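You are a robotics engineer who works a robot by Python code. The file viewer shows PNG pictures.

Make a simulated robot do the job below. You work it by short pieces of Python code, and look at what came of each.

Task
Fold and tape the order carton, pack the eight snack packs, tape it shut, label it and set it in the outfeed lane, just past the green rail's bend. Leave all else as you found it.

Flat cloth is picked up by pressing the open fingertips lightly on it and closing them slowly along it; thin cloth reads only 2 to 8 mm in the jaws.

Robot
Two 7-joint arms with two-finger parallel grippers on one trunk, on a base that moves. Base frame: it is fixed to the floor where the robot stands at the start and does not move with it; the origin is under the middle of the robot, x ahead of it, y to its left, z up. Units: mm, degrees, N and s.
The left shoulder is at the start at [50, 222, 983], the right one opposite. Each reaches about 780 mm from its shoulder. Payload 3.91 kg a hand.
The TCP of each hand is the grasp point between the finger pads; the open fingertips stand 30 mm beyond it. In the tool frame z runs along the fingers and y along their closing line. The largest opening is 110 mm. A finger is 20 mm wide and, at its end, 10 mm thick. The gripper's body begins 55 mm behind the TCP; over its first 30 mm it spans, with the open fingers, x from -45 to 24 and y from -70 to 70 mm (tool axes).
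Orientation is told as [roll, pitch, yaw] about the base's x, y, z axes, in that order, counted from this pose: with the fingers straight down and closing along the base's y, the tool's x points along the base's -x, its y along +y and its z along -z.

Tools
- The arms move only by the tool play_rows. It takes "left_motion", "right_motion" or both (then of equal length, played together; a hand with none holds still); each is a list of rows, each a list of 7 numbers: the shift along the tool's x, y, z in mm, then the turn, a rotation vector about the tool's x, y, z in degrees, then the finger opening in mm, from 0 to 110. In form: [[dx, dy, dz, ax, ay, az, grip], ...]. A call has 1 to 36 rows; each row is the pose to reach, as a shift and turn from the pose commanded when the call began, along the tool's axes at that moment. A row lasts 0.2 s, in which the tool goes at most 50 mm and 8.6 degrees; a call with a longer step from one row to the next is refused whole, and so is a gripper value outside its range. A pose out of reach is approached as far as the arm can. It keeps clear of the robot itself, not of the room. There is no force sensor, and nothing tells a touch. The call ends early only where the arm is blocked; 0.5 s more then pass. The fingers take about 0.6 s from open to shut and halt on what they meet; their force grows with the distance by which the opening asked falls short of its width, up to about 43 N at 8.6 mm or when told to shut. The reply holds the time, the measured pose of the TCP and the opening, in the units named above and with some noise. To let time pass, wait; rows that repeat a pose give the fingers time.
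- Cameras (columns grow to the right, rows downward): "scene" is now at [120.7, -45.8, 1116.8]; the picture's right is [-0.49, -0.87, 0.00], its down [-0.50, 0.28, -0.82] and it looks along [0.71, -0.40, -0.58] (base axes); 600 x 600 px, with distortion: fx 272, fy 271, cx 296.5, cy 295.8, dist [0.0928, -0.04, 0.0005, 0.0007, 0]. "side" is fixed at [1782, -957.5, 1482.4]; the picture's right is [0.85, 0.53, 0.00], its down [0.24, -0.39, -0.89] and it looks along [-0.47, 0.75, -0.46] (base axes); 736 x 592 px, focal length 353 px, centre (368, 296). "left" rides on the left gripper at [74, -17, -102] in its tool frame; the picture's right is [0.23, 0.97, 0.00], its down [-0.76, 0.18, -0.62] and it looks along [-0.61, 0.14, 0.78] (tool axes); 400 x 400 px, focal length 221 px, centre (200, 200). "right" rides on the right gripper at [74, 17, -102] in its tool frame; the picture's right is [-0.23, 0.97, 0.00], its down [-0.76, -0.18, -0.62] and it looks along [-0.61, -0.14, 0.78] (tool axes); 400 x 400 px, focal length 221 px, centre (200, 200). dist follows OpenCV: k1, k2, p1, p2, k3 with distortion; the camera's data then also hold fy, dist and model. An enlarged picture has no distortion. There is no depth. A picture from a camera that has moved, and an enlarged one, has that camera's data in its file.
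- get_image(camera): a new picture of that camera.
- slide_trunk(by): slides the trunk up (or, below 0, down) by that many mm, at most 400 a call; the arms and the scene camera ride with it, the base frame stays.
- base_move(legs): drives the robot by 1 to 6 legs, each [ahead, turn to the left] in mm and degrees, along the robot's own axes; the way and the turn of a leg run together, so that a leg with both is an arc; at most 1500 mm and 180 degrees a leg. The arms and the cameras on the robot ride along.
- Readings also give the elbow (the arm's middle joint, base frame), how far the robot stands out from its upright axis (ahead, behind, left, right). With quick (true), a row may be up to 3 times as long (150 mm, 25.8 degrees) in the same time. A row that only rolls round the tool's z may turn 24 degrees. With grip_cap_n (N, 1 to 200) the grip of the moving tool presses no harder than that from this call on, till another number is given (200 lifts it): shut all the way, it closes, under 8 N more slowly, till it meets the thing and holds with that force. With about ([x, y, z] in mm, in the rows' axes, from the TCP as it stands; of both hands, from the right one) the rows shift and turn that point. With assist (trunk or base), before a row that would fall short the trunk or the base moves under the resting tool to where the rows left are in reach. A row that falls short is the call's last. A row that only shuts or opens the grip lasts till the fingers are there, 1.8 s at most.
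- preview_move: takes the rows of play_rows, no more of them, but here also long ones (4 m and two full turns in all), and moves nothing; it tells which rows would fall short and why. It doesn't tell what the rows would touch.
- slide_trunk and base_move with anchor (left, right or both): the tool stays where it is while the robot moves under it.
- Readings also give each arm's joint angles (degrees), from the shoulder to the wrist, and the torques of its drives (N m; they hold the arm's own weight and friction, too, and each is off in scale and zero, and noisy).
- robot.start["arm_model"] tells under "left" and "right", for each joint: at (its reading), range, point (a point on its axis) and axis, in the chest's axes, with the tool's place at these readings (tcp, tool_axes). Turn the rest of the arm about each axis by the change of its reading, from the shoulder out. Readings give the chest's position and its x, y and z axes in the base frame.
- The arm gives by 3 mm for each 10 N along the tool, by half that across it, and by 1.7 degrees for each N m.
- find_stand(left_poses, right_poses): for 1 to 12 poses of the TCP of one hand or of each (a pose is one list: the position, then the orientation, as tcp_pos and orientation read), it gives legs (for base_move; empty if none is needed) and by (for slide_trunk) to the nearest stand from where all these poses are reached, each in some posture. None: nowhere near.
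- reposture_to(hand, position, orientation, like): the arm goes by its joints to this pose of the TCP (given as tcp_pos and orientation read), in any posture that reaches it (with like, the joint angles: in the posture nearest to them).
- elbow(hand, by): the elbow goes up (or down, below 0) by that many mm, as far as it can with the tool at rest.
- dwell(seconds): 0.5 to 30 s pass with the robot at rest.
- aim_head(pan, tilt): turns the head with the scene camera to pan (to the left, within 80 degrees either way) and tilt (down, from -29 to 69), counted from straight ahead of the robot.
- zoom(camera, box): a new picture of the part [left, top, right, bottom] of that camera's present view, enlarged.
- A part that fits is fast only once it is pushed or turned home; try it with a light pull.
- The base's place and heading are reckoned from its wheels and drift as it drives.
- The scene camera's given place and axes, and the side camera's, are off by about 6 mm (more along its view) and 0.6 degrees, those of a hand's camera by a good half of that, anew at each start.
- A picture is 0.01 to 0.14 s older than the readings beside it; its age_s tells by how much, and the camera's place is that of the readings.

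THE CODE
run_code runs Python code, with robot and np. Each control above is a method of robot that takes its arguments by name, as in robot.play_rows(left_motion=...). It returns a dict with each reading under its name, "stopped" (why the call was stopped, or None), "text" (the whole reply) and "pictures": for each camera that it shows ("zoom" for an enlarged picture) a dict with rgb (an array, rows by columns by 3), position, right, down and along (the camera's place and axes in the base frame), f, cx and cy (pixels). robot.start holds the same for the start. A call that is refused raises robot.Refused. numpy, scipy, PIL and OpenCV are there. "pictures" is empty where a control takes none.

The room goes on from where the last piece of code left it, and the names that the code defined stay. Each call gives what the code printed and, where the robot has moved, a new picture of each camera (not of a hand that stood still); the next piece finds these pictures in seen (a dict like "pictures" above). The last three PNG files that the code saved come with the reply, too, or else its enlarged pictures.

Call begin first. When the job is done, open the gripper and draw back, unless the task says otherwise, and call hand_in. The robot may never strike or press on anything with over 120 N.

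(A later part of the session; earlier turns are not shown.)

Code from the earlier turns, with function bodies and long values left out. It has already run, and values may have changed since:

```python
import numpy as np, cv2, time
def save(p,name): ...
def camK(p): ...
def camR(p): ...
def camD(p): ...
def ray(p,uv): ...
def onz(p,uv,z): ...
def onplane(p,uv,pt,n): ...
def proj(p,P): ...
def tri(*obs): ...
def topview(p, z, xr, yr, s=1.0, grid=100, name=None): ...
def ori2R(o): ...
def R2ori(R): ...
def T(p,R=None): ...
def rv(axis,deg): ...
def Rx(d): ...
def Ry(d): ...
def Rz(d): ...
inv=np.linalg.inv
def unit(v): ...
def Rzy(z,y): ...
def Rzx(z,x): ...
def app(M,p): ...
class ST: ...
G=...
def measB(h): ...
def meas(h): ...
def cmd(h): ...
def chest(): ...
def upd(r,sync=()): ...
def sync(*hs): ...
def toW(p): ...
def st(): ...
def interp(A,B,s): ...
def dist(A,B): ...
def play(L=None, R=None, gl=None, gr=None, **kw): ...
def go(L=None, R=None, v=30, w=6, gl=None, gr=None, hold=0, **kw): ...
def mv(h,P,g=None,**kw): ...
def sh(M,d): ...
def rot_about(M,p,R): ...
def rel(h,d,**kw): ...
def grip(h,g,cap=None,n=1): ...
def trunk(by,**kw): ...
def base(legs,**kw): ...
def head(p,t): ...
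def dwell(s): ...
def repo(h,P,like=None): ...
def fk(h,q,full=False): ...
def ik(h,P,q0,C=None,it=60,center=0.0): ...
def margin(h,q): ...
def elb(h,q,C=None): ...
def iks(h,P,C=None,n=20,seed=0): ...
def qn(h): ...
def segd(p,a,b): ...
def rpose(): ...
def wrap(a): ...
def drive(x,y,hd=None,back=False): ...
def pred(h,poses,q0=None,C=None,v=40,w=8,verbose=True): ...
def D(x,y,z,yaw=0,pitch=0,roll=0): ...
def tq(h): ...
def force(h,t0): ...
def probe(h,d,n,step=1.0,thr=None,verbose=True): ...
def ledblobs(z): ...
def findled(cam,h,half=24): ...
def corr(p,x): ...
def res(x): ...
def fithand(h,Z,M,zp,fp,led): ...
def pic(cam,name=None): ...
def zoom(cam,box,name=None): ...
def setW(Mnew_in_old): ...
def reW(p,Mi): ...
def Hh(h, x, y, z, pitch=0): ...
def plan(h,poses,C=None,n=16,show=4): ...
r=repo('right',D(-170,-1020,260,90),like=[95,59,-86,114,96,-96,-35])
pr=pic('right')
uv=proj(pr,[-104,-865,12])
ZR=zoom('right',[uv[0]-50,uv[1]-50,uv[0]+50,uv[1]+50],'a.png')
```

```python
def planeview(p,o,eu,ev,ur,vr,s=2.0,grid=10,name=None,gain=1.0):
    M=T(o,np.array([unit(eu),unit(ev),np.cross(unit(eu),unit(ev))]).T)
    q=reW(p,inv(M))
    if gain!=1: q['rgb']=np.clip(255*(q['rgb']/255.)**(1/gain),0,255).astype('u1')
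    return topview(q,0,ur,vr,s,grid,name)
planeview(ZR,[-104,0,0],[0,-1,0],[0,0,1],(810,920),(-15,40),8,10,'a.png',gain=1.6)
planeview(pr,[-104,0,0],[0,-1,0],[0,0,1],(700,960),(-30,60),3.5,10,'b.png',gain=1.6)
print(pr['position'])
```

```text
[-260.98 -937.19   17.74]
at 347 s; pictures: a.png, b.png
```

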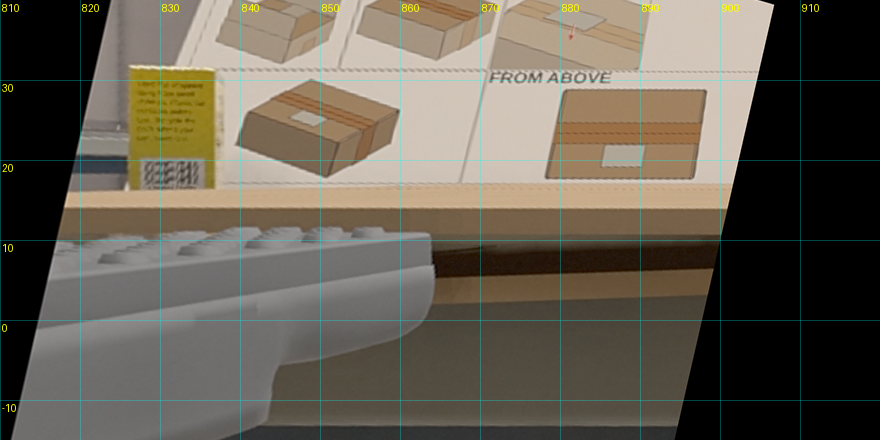

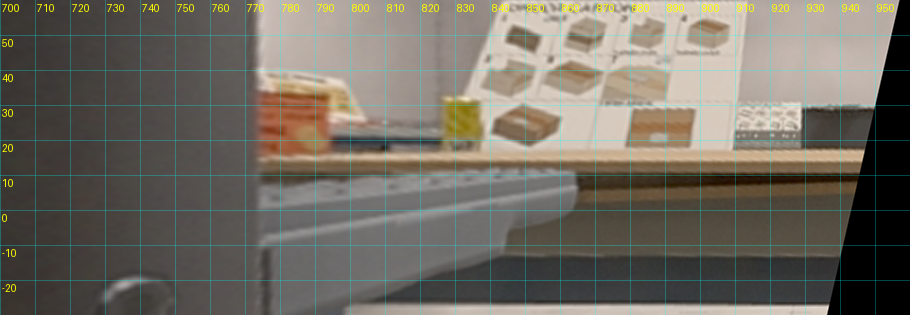

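```python
def gapview(h,yc,name,x=-104,zc=12):
    p=pic(h);uv=proj(p,[x,yc,zc]);Z=zoom(h,[uv[0]-60,uv[1]-60,uv[0]+60,uv[1]+60])
    planeview(Z,[x,0,0],[0,-1,0],[0,0,1],(-yc-55,-yc+55),(zc-30,zc+30),7,10,name,gain=1.6)
mv('right',Hh('right',-145,-846,28.2),v=8);st()
mv('right',Hh('right',-129,-846,28.2),v=3);st()
gapview('right',-846,'a.png')
mv('right',Hh('right',-128,-846,37),v=2);st()
gapview('right',-846,'b.png',zc=17)
```

```text
left pos [-169.6 -539.6  259.5] z [ 0. -0. -1.] y [ 1. -0.  0.] w 0.0 err [ 0.  -0.1  0.1] aerr [0. 0. 0.] q [ 99.  59. -90. 114.  97. -95. -35.]
right pos [-145.4 -845.4   27.9] z [1. 0. 0.] y [ 0. -0. -1.] w 40.2 err [-0.4  0.6 -0.3] aerr [-0.1 -0.1  0. ] q [  44.   20. -114.   90.  -49.  -94.   30.]
chest [-571.5 -779.8  397.2] hd -0.6 t 348.1
left pos [-169.6 -539.5  259.4] z [ 0. -0. -1.] y [ 1. -0.  0.] w 0.0 err [0. 0. 0.] aerr [0. 0. 0.] q [ 99.  59. -90. 114.  97. -95. -35.]
right pos [-129.6 -847.2   28.6] z [1. 0. 0.] y [ 0. -0. -1.] w 40.2 err [-0.6 -1.2  0.4] aerr [-0.1 -0.1  0. ] q [  45.   19. -113.   88.  -48.  -91.   31.]
chest [-571.4 -779.7  397.2] hd -0.6 t 349.6
left pos [-169.6 -539.6  259.4] z [ 0. -0. -1.] y [ 1. -0.  0.] w 0.0 err [ 0.  -0.1  0. ] aerr [0. 0. 0.] q [ 99.  59. -90. 114.  97. -95. -35.]
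right pos [-127.8 -845.8   38.2] z [ 1.  0. -0.] y [ 0. -0. -1.] w 39.8 err [0.2 0.2 1.2] aerr [-0.1 -0.   0. ] q [  46.   20. -112.   90.  -48.  -92.   30.]
chest [-571.4 -779.8  397.2] hd -0.6 t 350.8
at 351 s; pictures: scene, right, side, a.png, b.png
```

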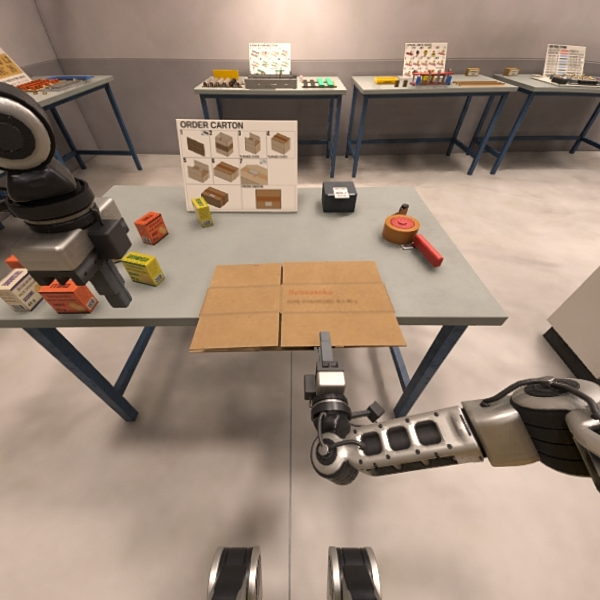

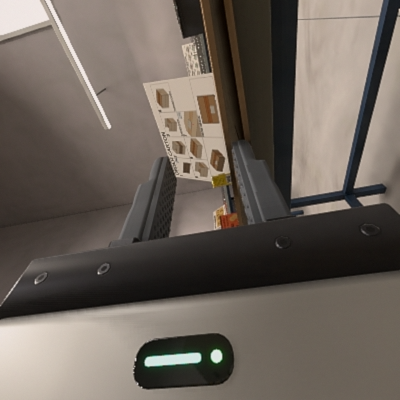

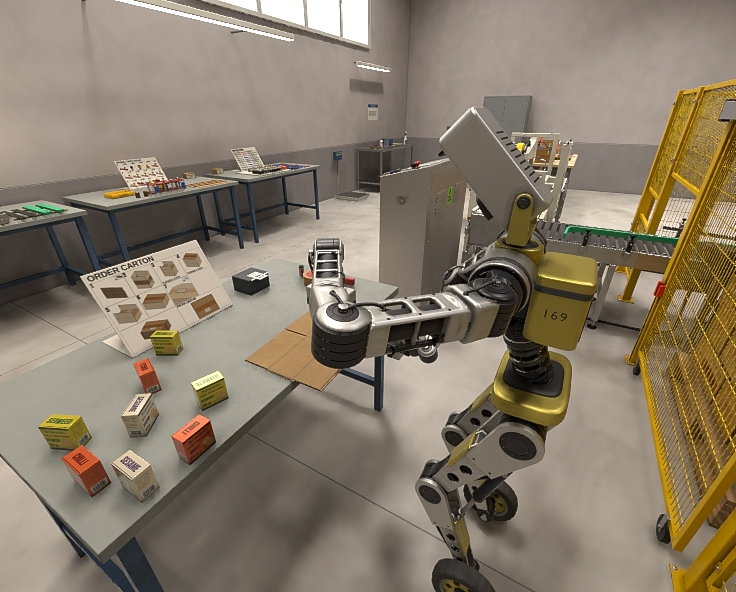

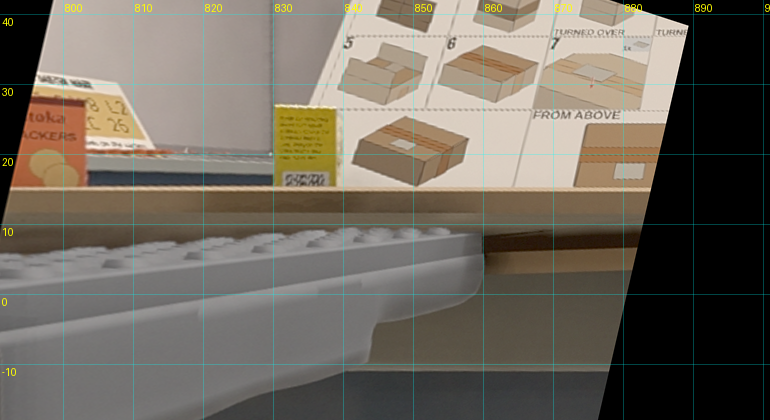

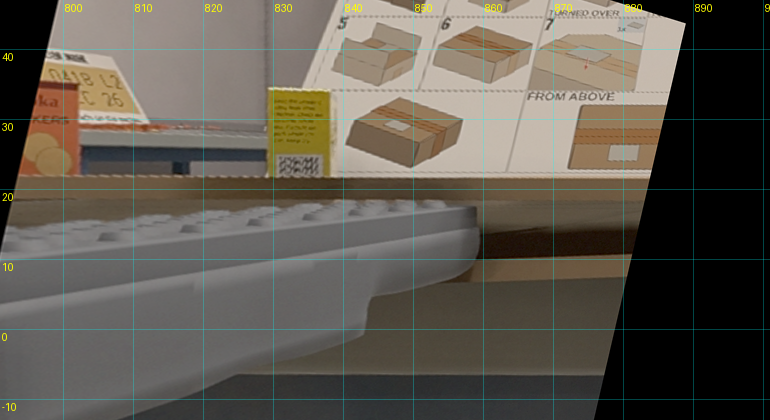

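```python
def tipP(R,tip): return T(np.array(tip,float)-30*R[:,2],R)
RL=Hh('left',0,0,0,58)[:3,:3]
Pp=tipP(RL,[22,-780,45]);pred('left',[sh(Pp,[-40,80,100]),Pp])
mv('left',[sh(Pp,[-40,80,100]),Pp]);sync('left')
rel('left',[0,0,-17],v=6)
probe('left',[0,0,-1],14,1.5,thr=5)
gapview('right',-846,'b.png',zc=17)
```

```text
left [ 79.  29. -88.  98.  49. -78. -16.] err 0.0 minmargin 23 elb [-252. -437.  344.]
left [ 70.   8. -92.  68.  42. -66. -18.] err 0.0 minmargin 23 elb [-240. -538.  294.]
0 [   5.7 -778.5   50.6] [   6.8 -778.    51.2] lag 0.0 F [0. 0. 0.]
1 [   5.7 -778.5   49.1] [   6.4 -779.4   51.2] lag 1.5 F [-2.  -0.   0.6]
2 [   5.7 -778.5   47.6] [   5.8 -778.3   49. ] lag 0.8 F [-1.7  0.6  1.2]
3 [   5.7 -778.5   46.1] [   7.5 -779.6   48.2] lag 1.5 F [-0.2  0.4 -0.6]
4 [   5.7 -778.5   44.6] [   7.  -778.9   46.1] lag 0.9 F [-1.  -0.1 -0.3]
5 [   5.7 -778.5   43.1] [   6.4 -778.9   45.8] lag 2.1 F [-2.2  1.7 -1. ]
6 [   5.7 -778.5   41.6] [   7.  -780.1   43.9] lag 1.7 F [-0.9  0.1 -3.3]
7 [   5.7 -778.5   40.1] [   7.  -780.2   43.7] lag 3.0 F [ 1.3 -2.4 -7. ]
at 359 s; pictures: scene, left, side, b.png
```

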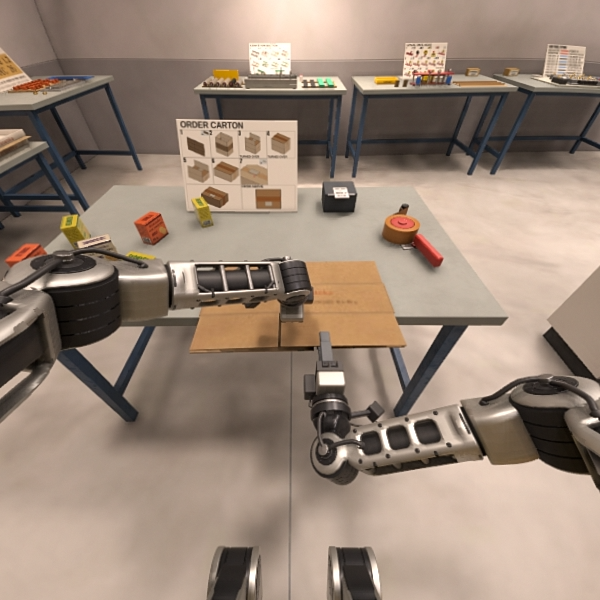

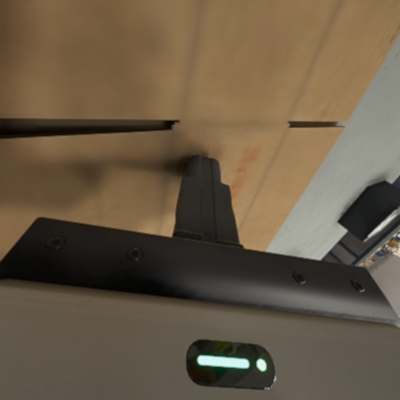

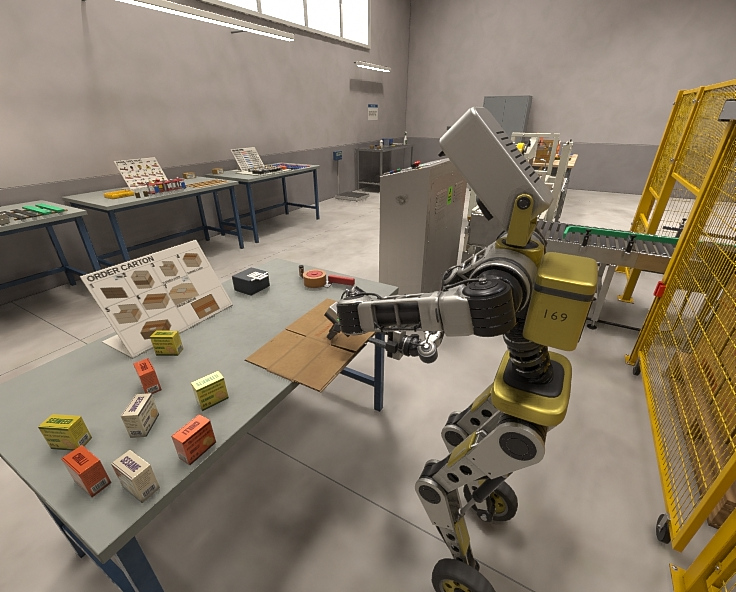

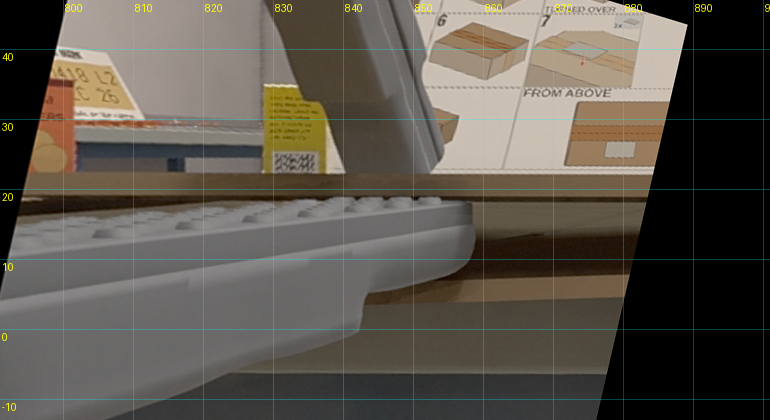

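```python
t0=tq('right')
def padP(h,tipx,y,padz,pitch,w,lower=True):
    R=Hh(h,0,0,0,pitch)[:3,:3];up=Ry(pitch)@np.array([0,0,1.])
    return T(np.array([tipx,y,padz])-30*R[:,2]+(up if lower else -up)*w/2,R)
mv('right',[padP('right',-97,-846,21,0,40),padP('right',-88,-846,24,4,40)],v=3,w=2);print(force('right',t0))
mv('right',[padP('right',-75,-846,27,10,40),padP('right',-58,-846,25,14,40)],v=4,w=2);print(force('right',t0))
pic('right','a.png')
mv('right',padP('right',-58,-950,25,14,40),v=10);print(force('right',t0));st()
```

```text
[ 1.1  -2.03  2.88]
[ 5.35 -0.53  2.85]
[-2.71 -7.65  4.83]
left pos [   6.3 -781.7   43.1] z [ 0.54 -0.   -0.84] y [0.84 0.   0.54] w 0.0 err [ 0.6 -3.2  3. ] aerr [-0.3 -0.3 -0.3] q [  73.    6. -102.   65.   46.  -59.  -12.]
right pos [ -82.5 -949.7   52.2] z [ 0.97 -0.   -0.25] y [-0.25 -0.   -0.97] w 40.1 err [-0.2  0.3  0.5] aerr [-0.2  0.2 -0.1] q [  55.   40. -109.  103.  -34.  -73.   28.]
chest [-570.6 -780.4  397.8] hd -0.6 t 365.2
at 365 s; pictures: scene, right, side, a.png
```

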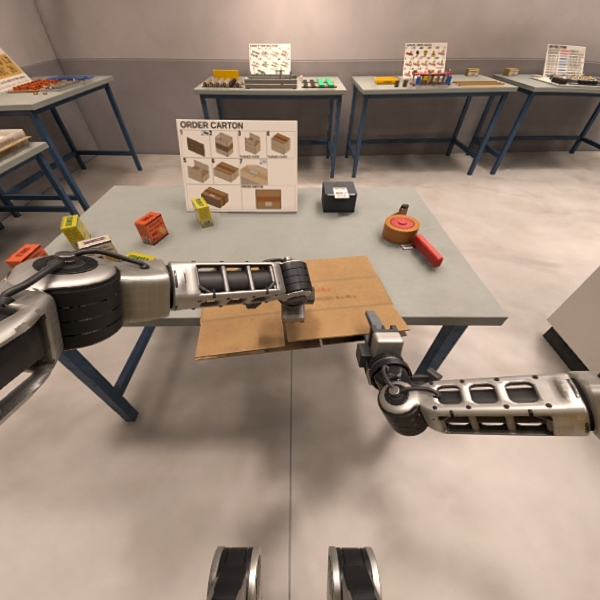

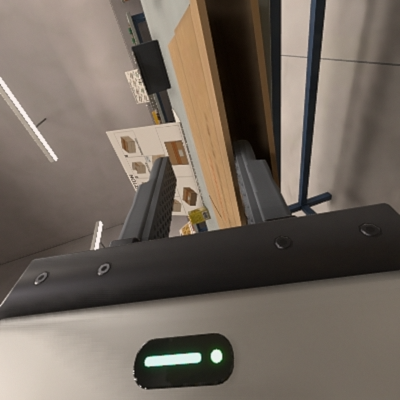

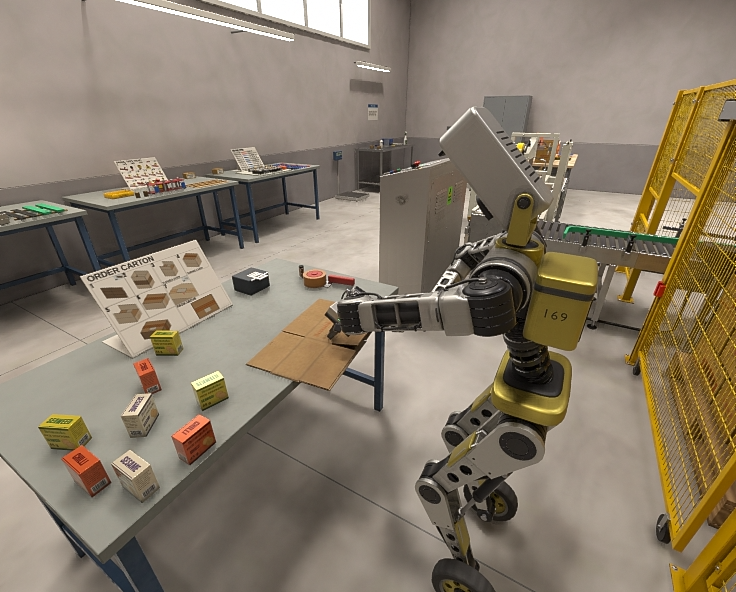

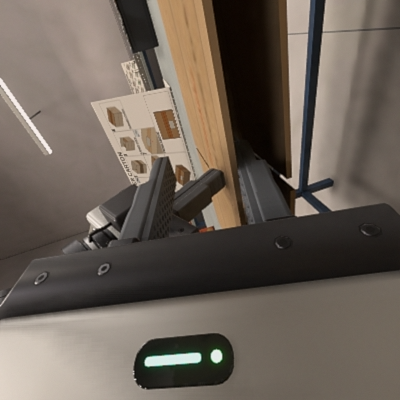

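```python
Z2=zoom('scene',[170,200,450,480],'a.png')
topview(Z2,14,(-160,260),(-1080,-500),1.7,grid=50,name='b.png')
pr=pic('right');zoom('right',[150,60,330,240],'c.png');pass
```

```text
at 365 s; pictures: a.png, b.png, c.png
```

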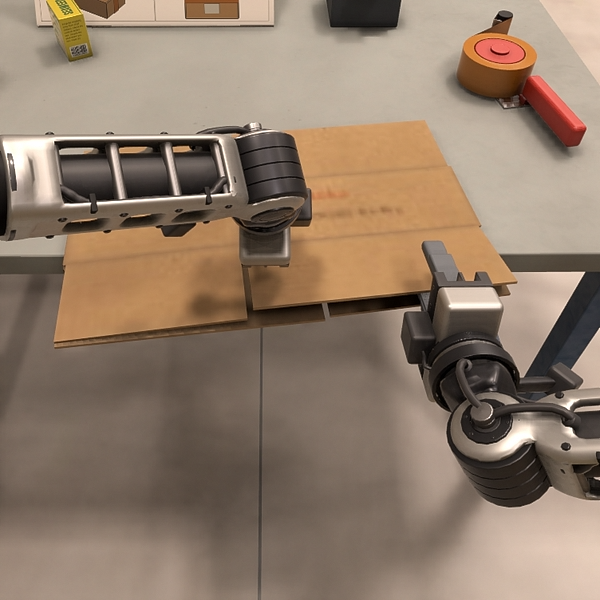

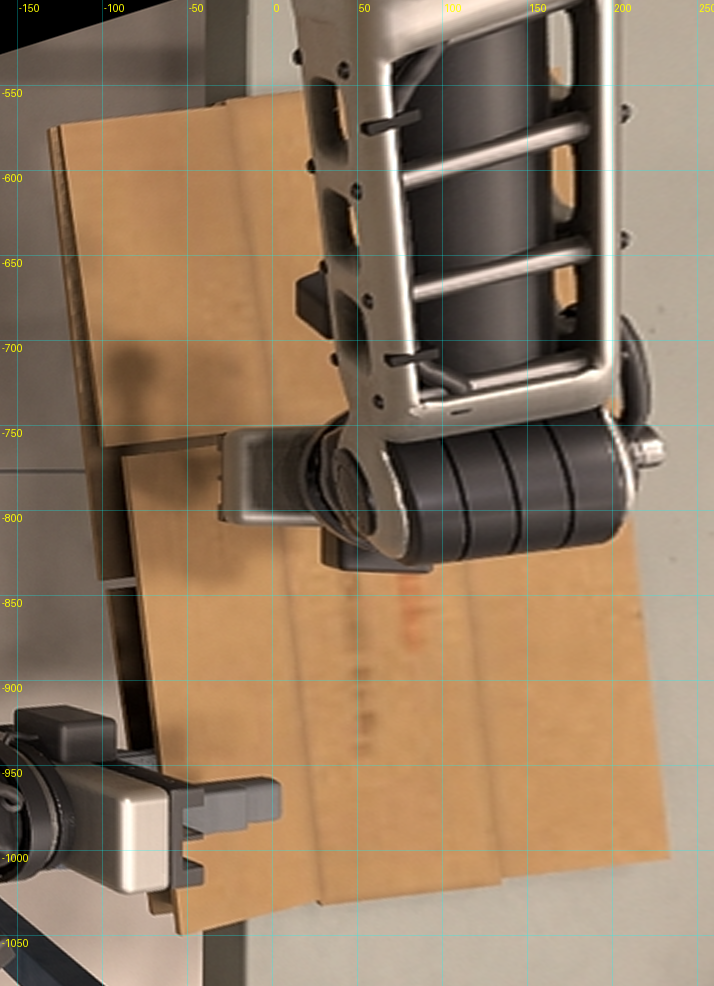

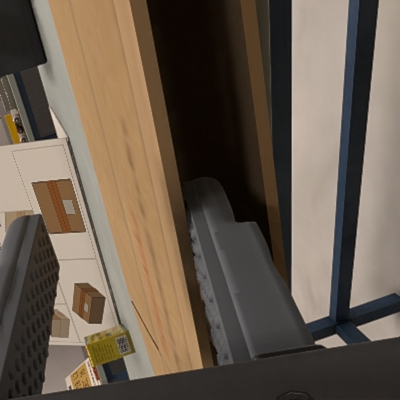

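```python
C0=cmd('right');up=Ry(14)@np.array([0,0,1.])
n=6
play(R=[sh(C0,-up*18.5*(i+1)/n) for i in range(n)],gr=[40-37*(i+1)/n for i in range(n)])
print(grip('right',0))
rel('left',[-15,0,25],v=10);sync('left')
mv('left',Hh('left',-150,-640,170,50))
st()
pic('right','a.png')
Z2=zoom('scene',[170,200,450,480],'b.png')
```

```text
2.7
left pos [-149.3 -639.6  170.7] z [ 0.64 -0.01 -0.77] y [0.77 0.   0.64] w 0.0 err [0.7 0.4 0.7] aerr [-0.4  0.1 -0.3] q [  85.   47. -104.  133.   35.  -80.    5.]
right pos [ -87.3 -949.4   33.9] z [ 0.97  0.   -0.23] y [-0.23 -0.   -0.97] w 2.5 err [-0.5  0.6  0.2] aerr [-0.1 -0.6  0.2] q [  53.   39. -109.  100.  -37.  -72.   30.]
chest [-571.7 -779.7  396.9] hd -0.6 t 371.0
at 371 s; pictures: scene, right, left, side, a.png, b.png
```

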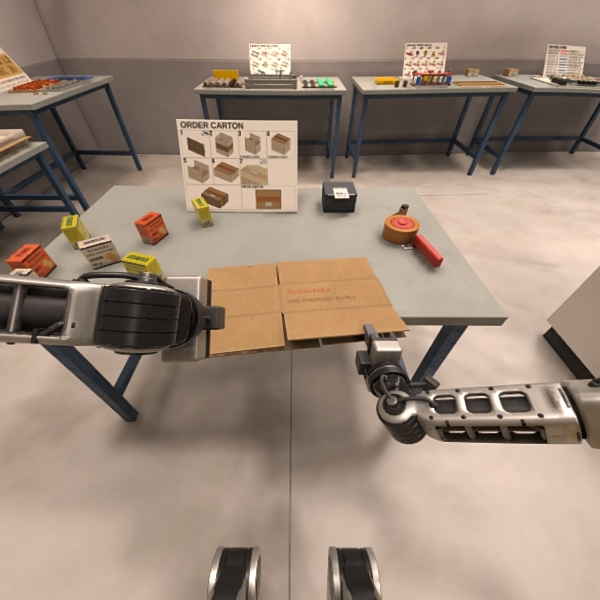

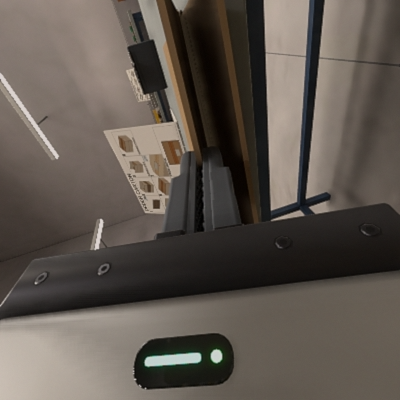

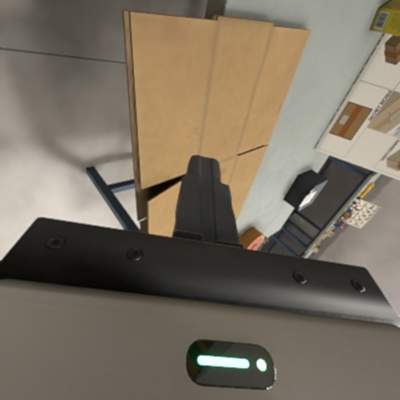

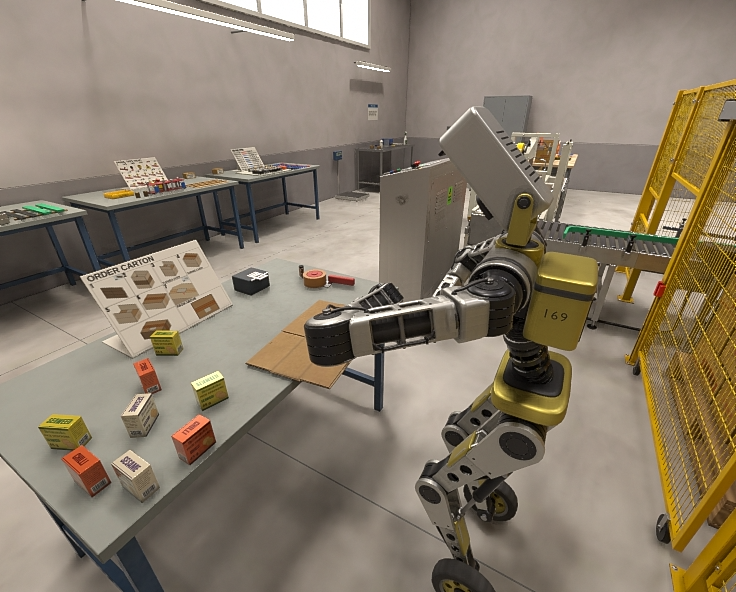

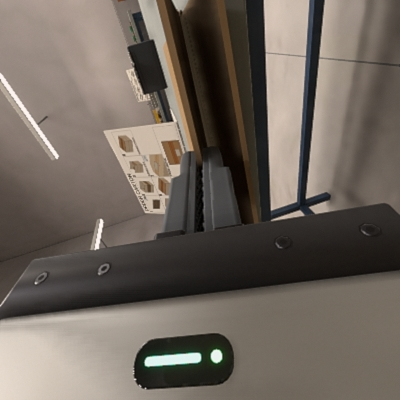

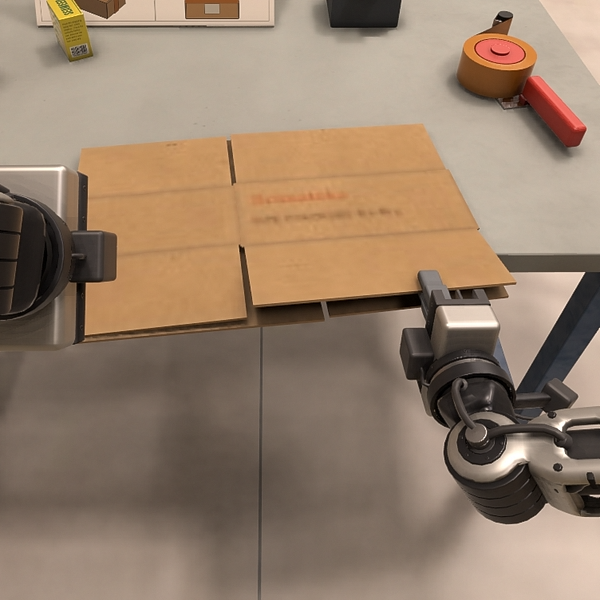

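```python
def yawP(M,a,p=None): return rot_about(M,M[:3,3] if p is None else p,Rz(a))
PL=yawP(Hh('left',-160,-798,-10),6)
pred('left',[Hh('left',-175,-700,70,20),PL])
mv('left',[Hh('left',-175,-700,70,20),PL],g=40);st()
def gapview(h,pt,yaw,name,half=60,s=6):
    p=pic(h);uv=proj(p,pt);Z=zoom(h,[uv[0]-75,uv[1]-75,uv[0]+75,uv[1]+75])
    planeview(Z,[pt[0],pt[1],0],Rz(yaw)@[0,-1,0],[0,0,1],(-half,half),(pt[2]-40,pt[2]+40),s,10,name,gain=1.6)
gapview('left',[-107,-792,12],6,'a.png')
```

```text
left [  57.   28. -117.  117.  -24.  -97.   23.] err 0.0 minmargin 11 elb [-295. -438.  241.]
left [  39.   -1. -116.   66.  -40. -100.   34.] err 0.0 minmargin 11 elb [-339. -585.  161.]
left pos [-160.  -798.5   -9.8] z [ 0.99  0.11 -0.  ] y [0.   0.01 1.  ] w 40.1 err [ 0.  -0.5  0.2] aerr [-0.4  0.2  0.3] q [  40.   -2. -118.   67.  -37. -101.   35.]
right pos [ -87.4 -949.4   34. ] z [ 0.97  0.   -0.23] y [-0.23 -0.   -0.97] w 2.5 err [-0.6  0.6  0.3] aerr [-0.1 -0.6  0.2] q [  54.   39. -110.  100.  -37.  -73.   31.]
chest [-570.9 -779.7  396.7] hd -0.6 t 373.4
at 373 s; pictures: scene, left, side, a.png
```

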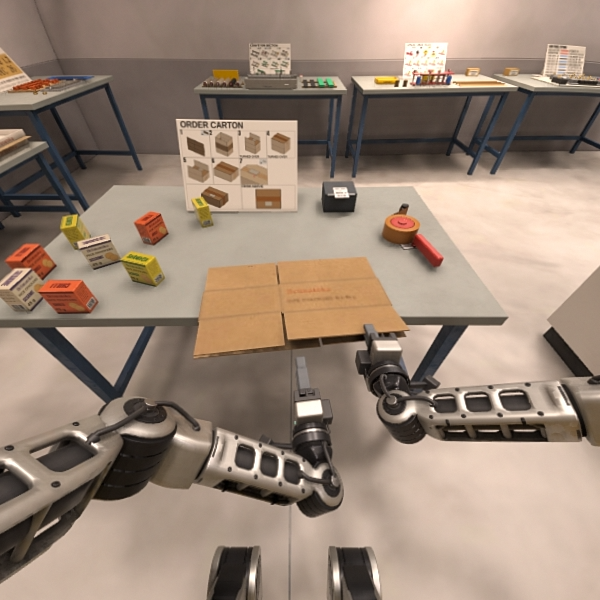

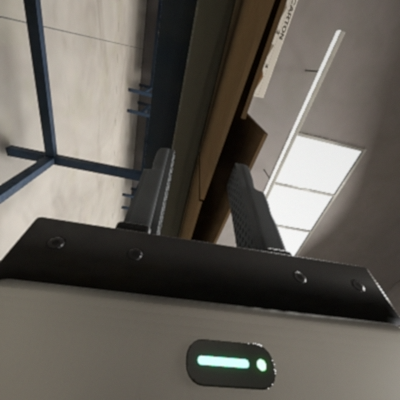

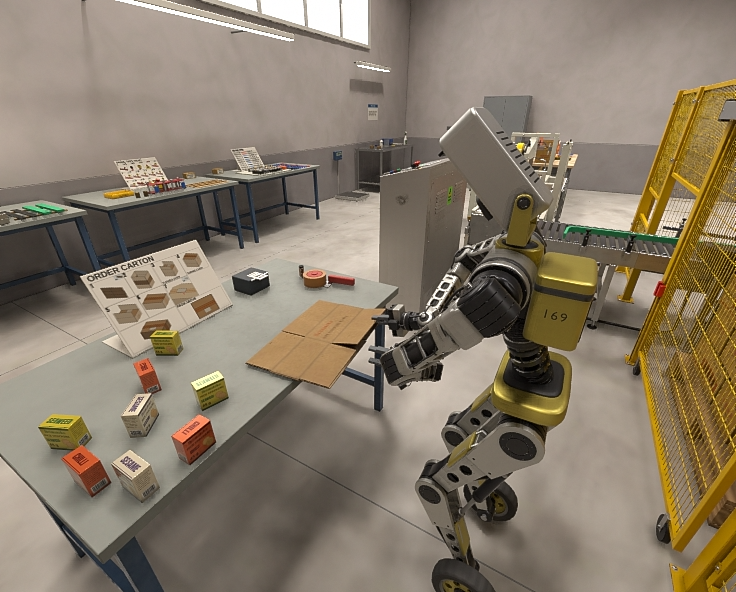

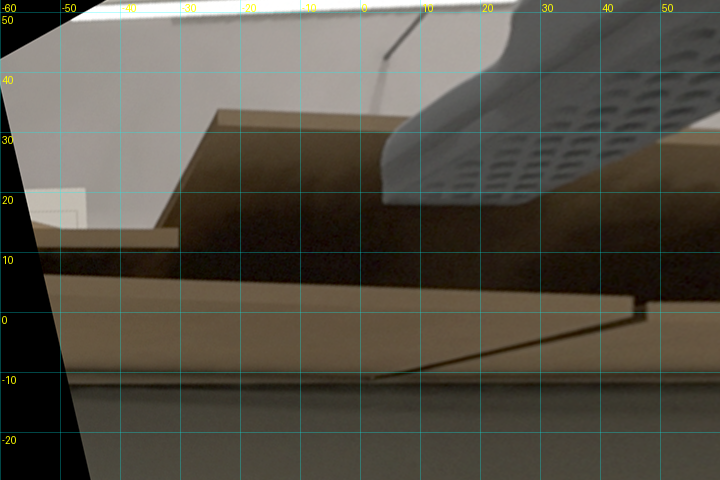

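```python
sync('left')
d6=Rz(6)@np.array([1.,0,0])
P0=yawP(Hh('left',-160,-796,-12.5),6)
mv('left',[P0,sh(P0,d6*62)],v=8)
C0=cmd('left');n=6
play(L=[sh(C0,[0,0,14.2*(i+1)/n]) for i in range(n)],gl=[40-37*(i+1)/n for i in range(n)])
print(grip('left',0));st()
Z2=zoom('scene',[170,200,450,480],'b.png')
```

```text
3.5
left pos [ -99.5 -790.8    2.3] z [1.  0.1 0. ] y [ 0.   -0.01  1.  ] w 3.5 err [-1.2 -1.3  0.6] aerr [ 0.4  0.  -0.3] q [  45.   -1. -116.   62.  -35.  -93.   36.]
right pos [ -87.4 -949.3   34. ] z [ 0.97  0.   -0.23] y [-0.23 -0.01 -0.97] w 2.5 err [-0.6  0.7  0.3] aerr [-0.3 -0.9  0.2] q [  54.   39. -110.   99.  -37.  -73.   31.]
chest [-571.4 -780.5  397.3] hd -0.6 t 382.8
at 383 s; pictures: scene, left, side, b.png
```

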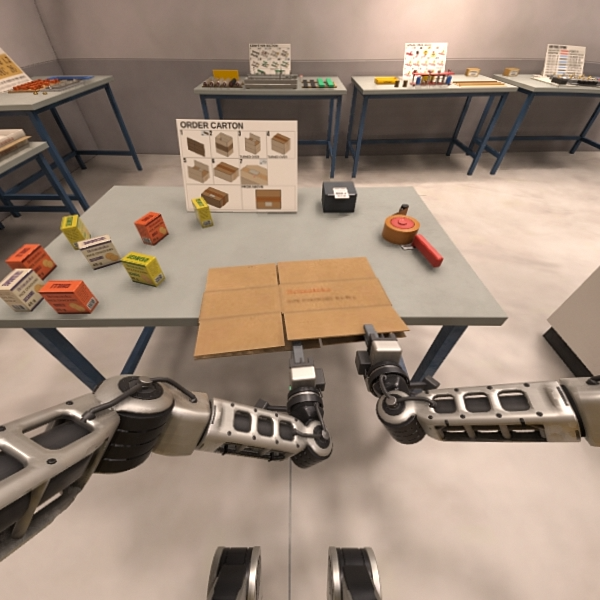

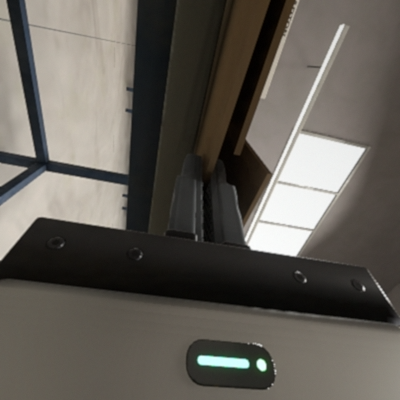

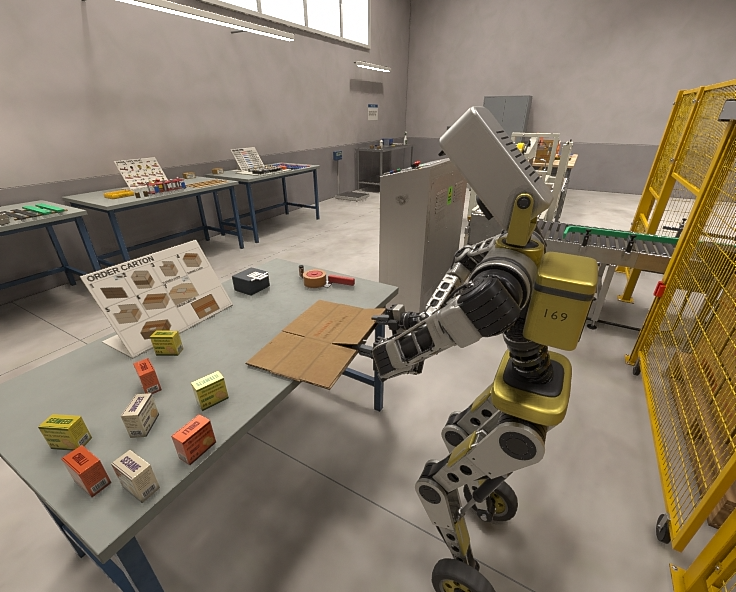

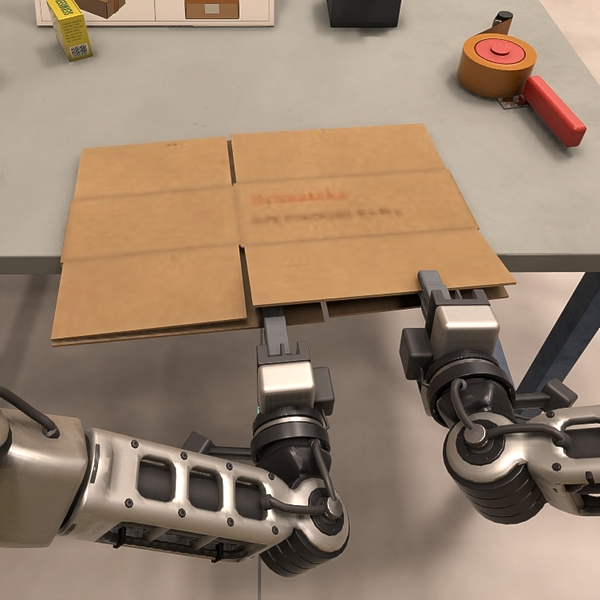

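```python
uh=Rz(6)@np.array([0,-1.,0]);R_0=cmd('right');cr=np.array([20,-950,12.5])
def PRth(th,unb):
    M=rot_about(R_0,cr,rv(-uh,-unb))
    return sh(M,196*((np.cos(np.radians(th))-np.cos(np.radians(2.5)))*uh+(np.sin(np.radians(th))-np.sin(np.radians(2.5)))*np.array([0,0,1.])))
print(PRth(2.5,14)[:3,2:])
tl=tq('left');tr=tq('right')
for th,unb in [(6,3),(12,8),(20,14)]:
    mv('right',PRth(th,unb),v=4,w=2);print(th,force('right',tr),force('left',tl),G.r['right_width'],G.r['left_width'])
st()
```

```text
[[   1.    -88.71]
 [   0.   -950.21]
 [  -0.      7.4 ]]
6 [-0.05  0.76  2.36] [ 0.31 -0.68 -1.61] 2.5 3.0
12 [-1.91  2.53  5.47] [ 0.26 -2.07 -2.28] 2.5 2.6
20 [-1.09  4.35  4.65] [ 0.18 -4.46 -0.68] 2.5 2.6
left pos [ -98.6 -789.2    1.5] z [0.99 0.1  0.  ] y [-0.   -0.01  1.  ] w 2.6 err [-0.3  0.3 -0.2] aerr [ 0.4 -0.1 -0.2] q [  45.   -1. -116.   62.  -35.  -93.   36.]
right pos [ -90.1 -940.4   65.7] z [ 1.    0.   -0.01] y [-0.01  0.01 -1.  ] w 2.5 err [-0.2 -1.8 -0.2] aerr [-0.6  0.2 -0. ] q [  51.   37. -110.   98.  -49.  -81.   34.]
chest [-571.2 -780.6  397.3] hd -0.6 t 386.4
at 386 s; pictures: scene, right, side
```

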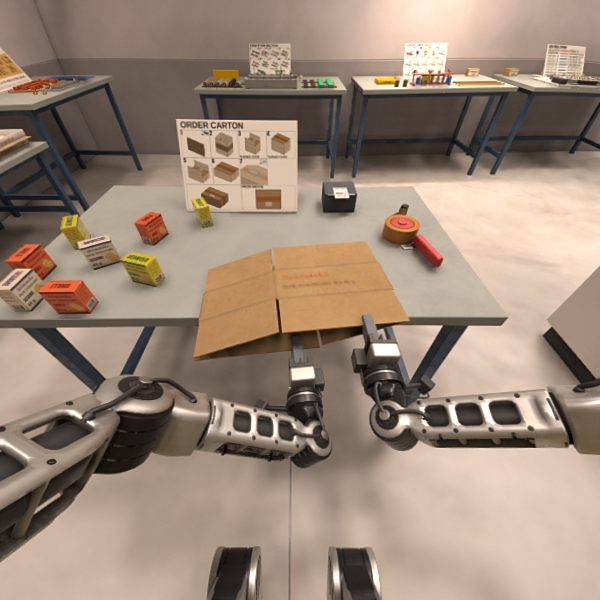

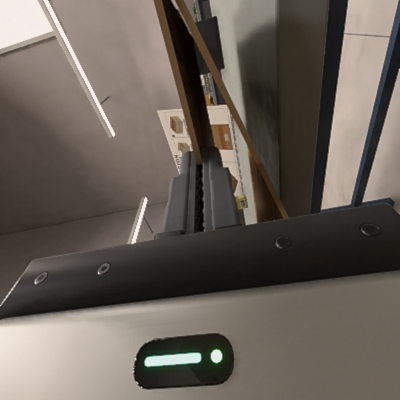

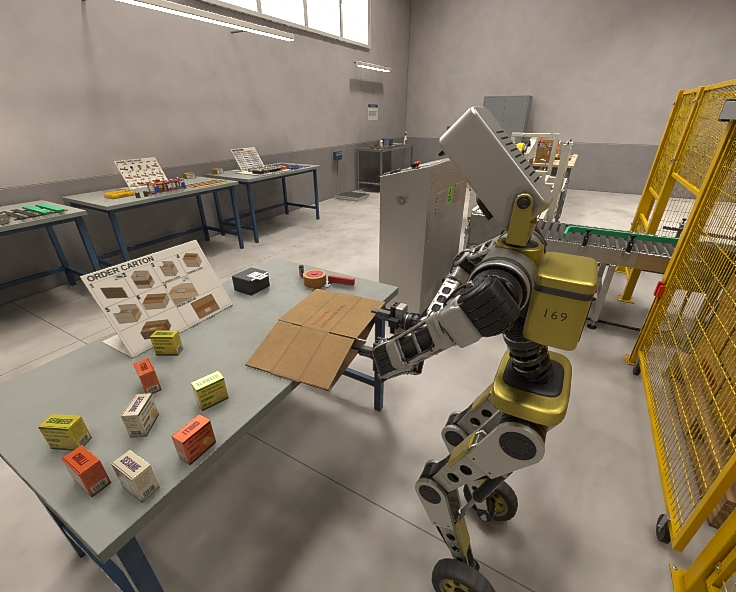

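```python
for th in [30,40,50]:
    mv('right',[PRth(th-5,14),PRth(th,14)],v=5,w=2);print(th,force('right',tr),force('left',tl),G.r['right_width'],G.r['left_width'])
pic('scene','a.png')
for th in [46,42,38,34,30]:
    mv('right',PRth(th,14),v=5,w=2);print(th,force('right',tr),force('left',tl))
st()
```

```text
30 [1.01 7.06 2.64] [ 0.01 -5.16 -0.55] 2.5 2.6
40 [1.24 8.85 1.33] [-1.25 -5.18 -0.36] 2.5 2.6
50 [ 1.87  9.   -0.34] [-0.91 -5.89  0.32] 2.5 2.6
46 [ 2.16  7.53 -1.28] [-0.42 -5.17 -0.17]
42 [ 1.13  6.79 -0.75] [-0.77 -5.8  -0.61]
38 [-0.55  5.47  0.83] [-1.31 -4.81  0.72]
34 [ 1.15  6.4  -0.34] [-1.94 -4.4   0.83]
30 [0.65 6.17 0.32] [-1.33 -4.56  0.08]
left pos [ -98.8 -788.5    1.4] z [ 0.99  0.11 -0.  ] y [ 0. -0.  1.] w 2.6 err [-0.4  1.  -0.3] aerr [0.2 0.  0. ] q [  45.   -1. -116.   62.  -35.  -93.   36.]
right pos [ -91.  -923.9   98.9] z [1.   0.   0.01] y [ 0.01  0.01 -1.  ] w 2.5 err [0.4 0.3 2. ] aerr [-0.6 -0.5 -0.1] q [  54.   37. -109.  104.  -47.  -84.   29.]
chest [-571.7 -779.8  396. ] hd -0.6 t 397.2
at 397 s; pictures: scene, right, side, a.png
```

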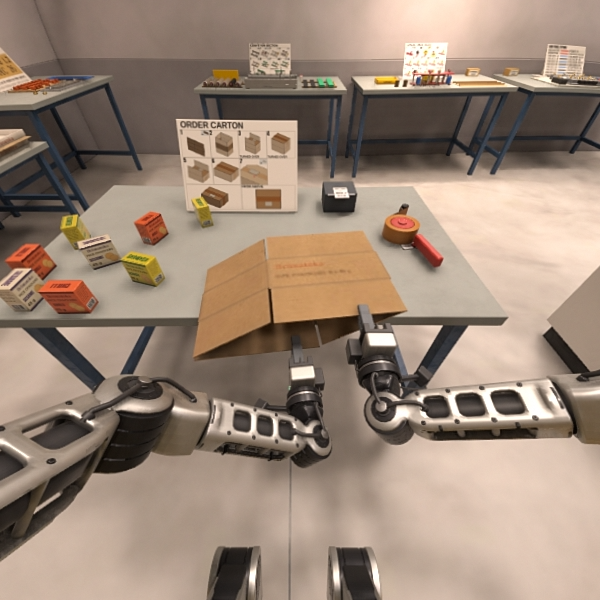

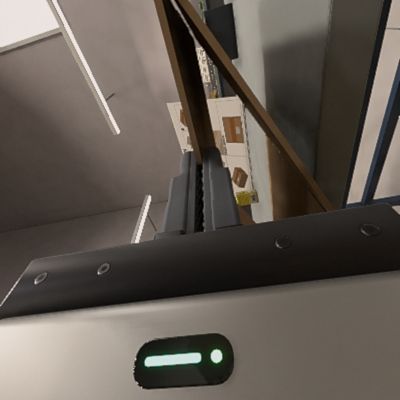

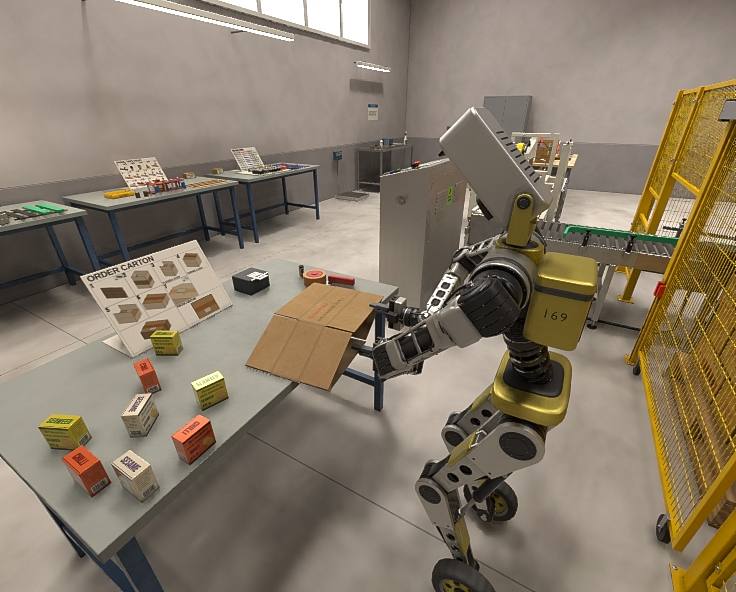

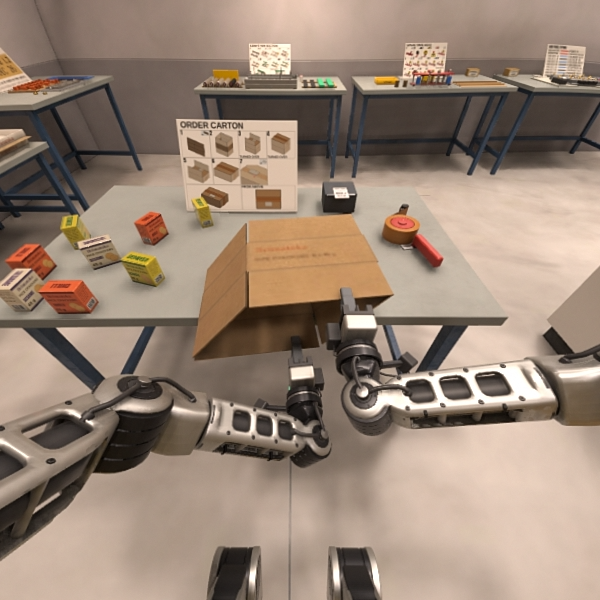

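```python
C0=cmd('right');n=8
play(R=[sh(C0,[0,0,0])]*n,gr=[3+47*(i+1)/n for i in range(n)])
dwell(1.0);st()
zoom('right',[130,40,330,240],'a.png');pass
```

```text
left pos [ -98.5 -790.1    1.9] z [ 1.   0.1 -0. ] y [ 0. -0.  1.] w 2.6 err [-0.2 -0.6  0.2] aerr [ 0.2  0.1 -0.4] q [  45.   -1. -116.   62.  -35.  -93.   36.]
right pos [ -91.7 -924.9   96.6] z [ 1.    0.01 -0.  ] y [-0.    0.02 -1.  ] w 50.0 err [-0.2 -0.7 -0.3] aerr [-0.3  0.   0.3] q [  54.   37. -109.  104.  -46.  -83.   29.]
chest [-571.5 -779.8  395.9] hd -0.6 t 400.6
at 401 s; pictures: scene, right, side, a.png
```

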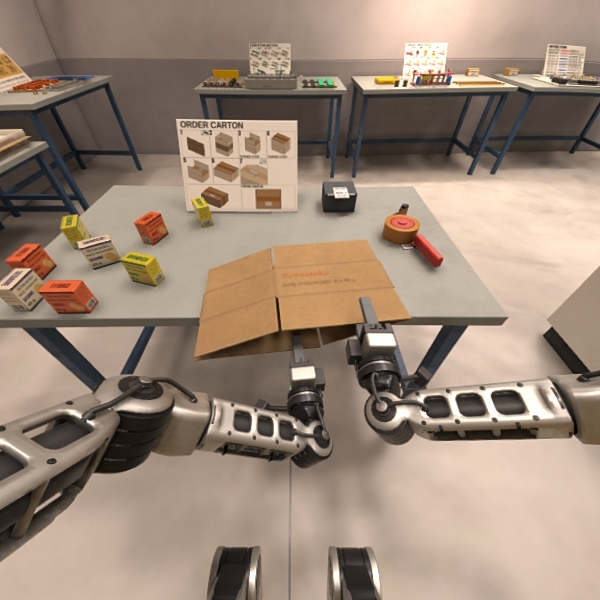

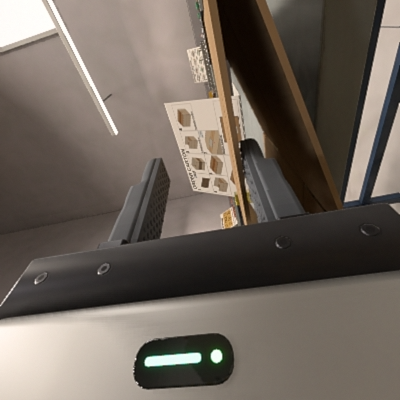

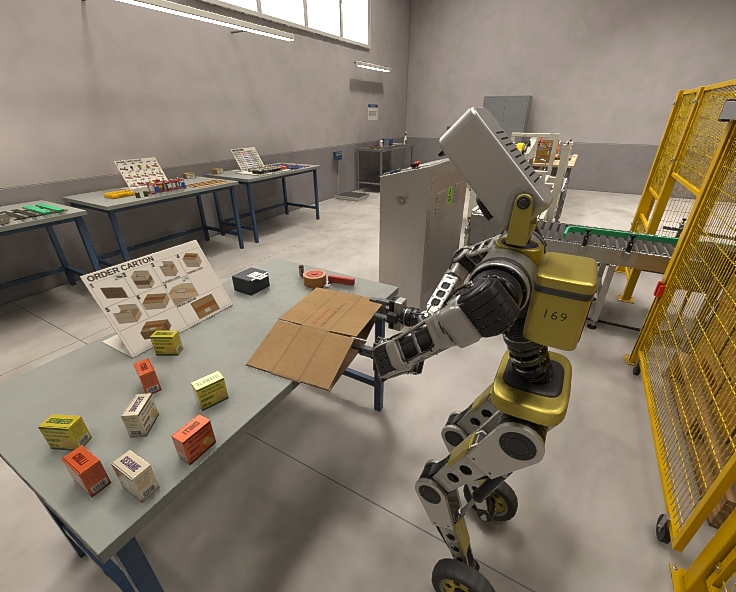

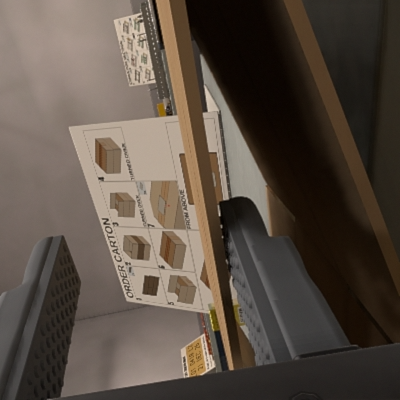

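```python
rel('right',[0,-3,-14],v=3);dwell(0.5);zoom('right',[130,40,330,240],'a.png')
rel('right',[0,8,-14],v=3);dwell(0.5);zoom('right',[130,40,330,240],'b.png');st()
```

```text
left pos [ -98.4 -790.1    1.9] z [ 1.   0.1 -0. ] y [ 0.   -0.01  1.  ] w 2.6 err [-0.1 -0.6  0.2] aerr [ 0.3  0.1 -0.4] q [  45.   -1. -116.   62.  -35.  -93.   36.]
right pos [ -91.5 -920.    69. ] z [ 1.    0.01 -0.  ] y [-0.    0.02 -1.  ] w 49.9 err [-0.1 -0.8  0.1] aerr [-0.3  0.   0.3] q [  51.   34. -109.   98.  -49.  -83.   32.]
chest [-571.5 -779.8  395.9] hd -0.6 t 404.7
at 405 s; pictures: scene, right, side, a.png, b.png
```

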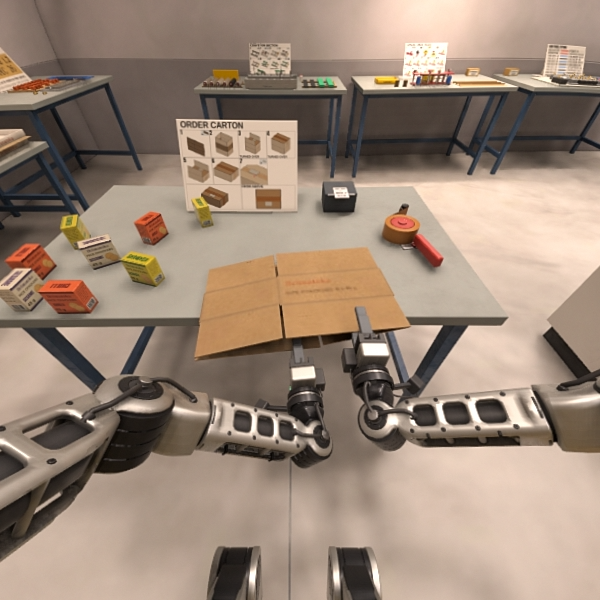

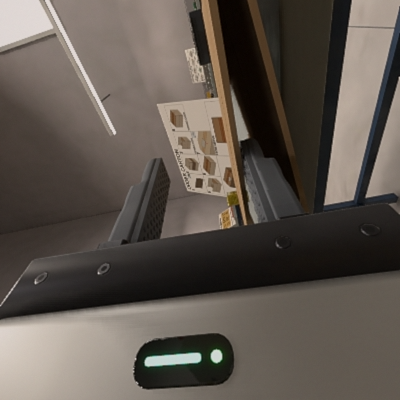

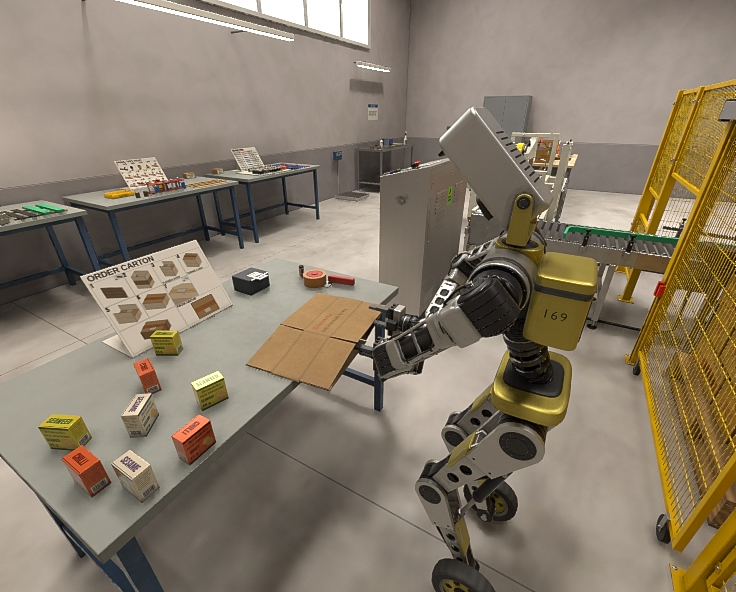

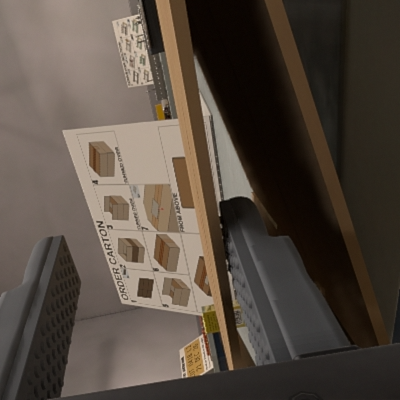

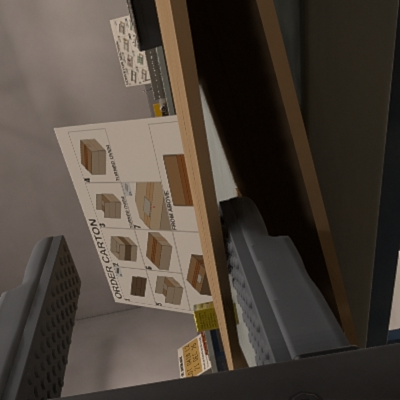

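```python
sync('right');rel('right',[-50,0,-3],v=10)
mv('right',yawP(Hh('right',-165,-935,25),6))
Z2=zoom('scene',[170,200,450,480],'a.png')
topview(Z2,3,(-160,260),(-1080,-500),1.7,grid=50,name='b.png')
pr=pic('right')
planeview(pr,[-102,-838,0],Rz(6)@[0,-1,0],[0,0,1],(-40,220),(-30,90),3.5,10,'c.png',gain=1.5);st()
```

```text
left pos [ -98.4 -790.     1.8] z [ 1.   0.1 -0. ] y [ 0.   -0.01  1.  ] w 2.6 err [-0.1 -0.5  0.1] aerr [ 0.3  0.1 -0.4] q [  46.   -1. -116.   63.  -35.  -93.   36.]
right pos [-165.2 -932.8   25. ] z [1.   0.09 0.  ] y [ 0.  0. -1.] w 49.9 err [-0.2  2.2  0. ] aerr [ 0.2 -0.1 -0.6] q [  45.   37. -117.   99.  -60.  -87.   38.]
chest [-571.3 -779.6  395.4] hd -0.6 t 407.1
at 407 s; pictures: scene, right, side, a.png, b.png, c.png
```

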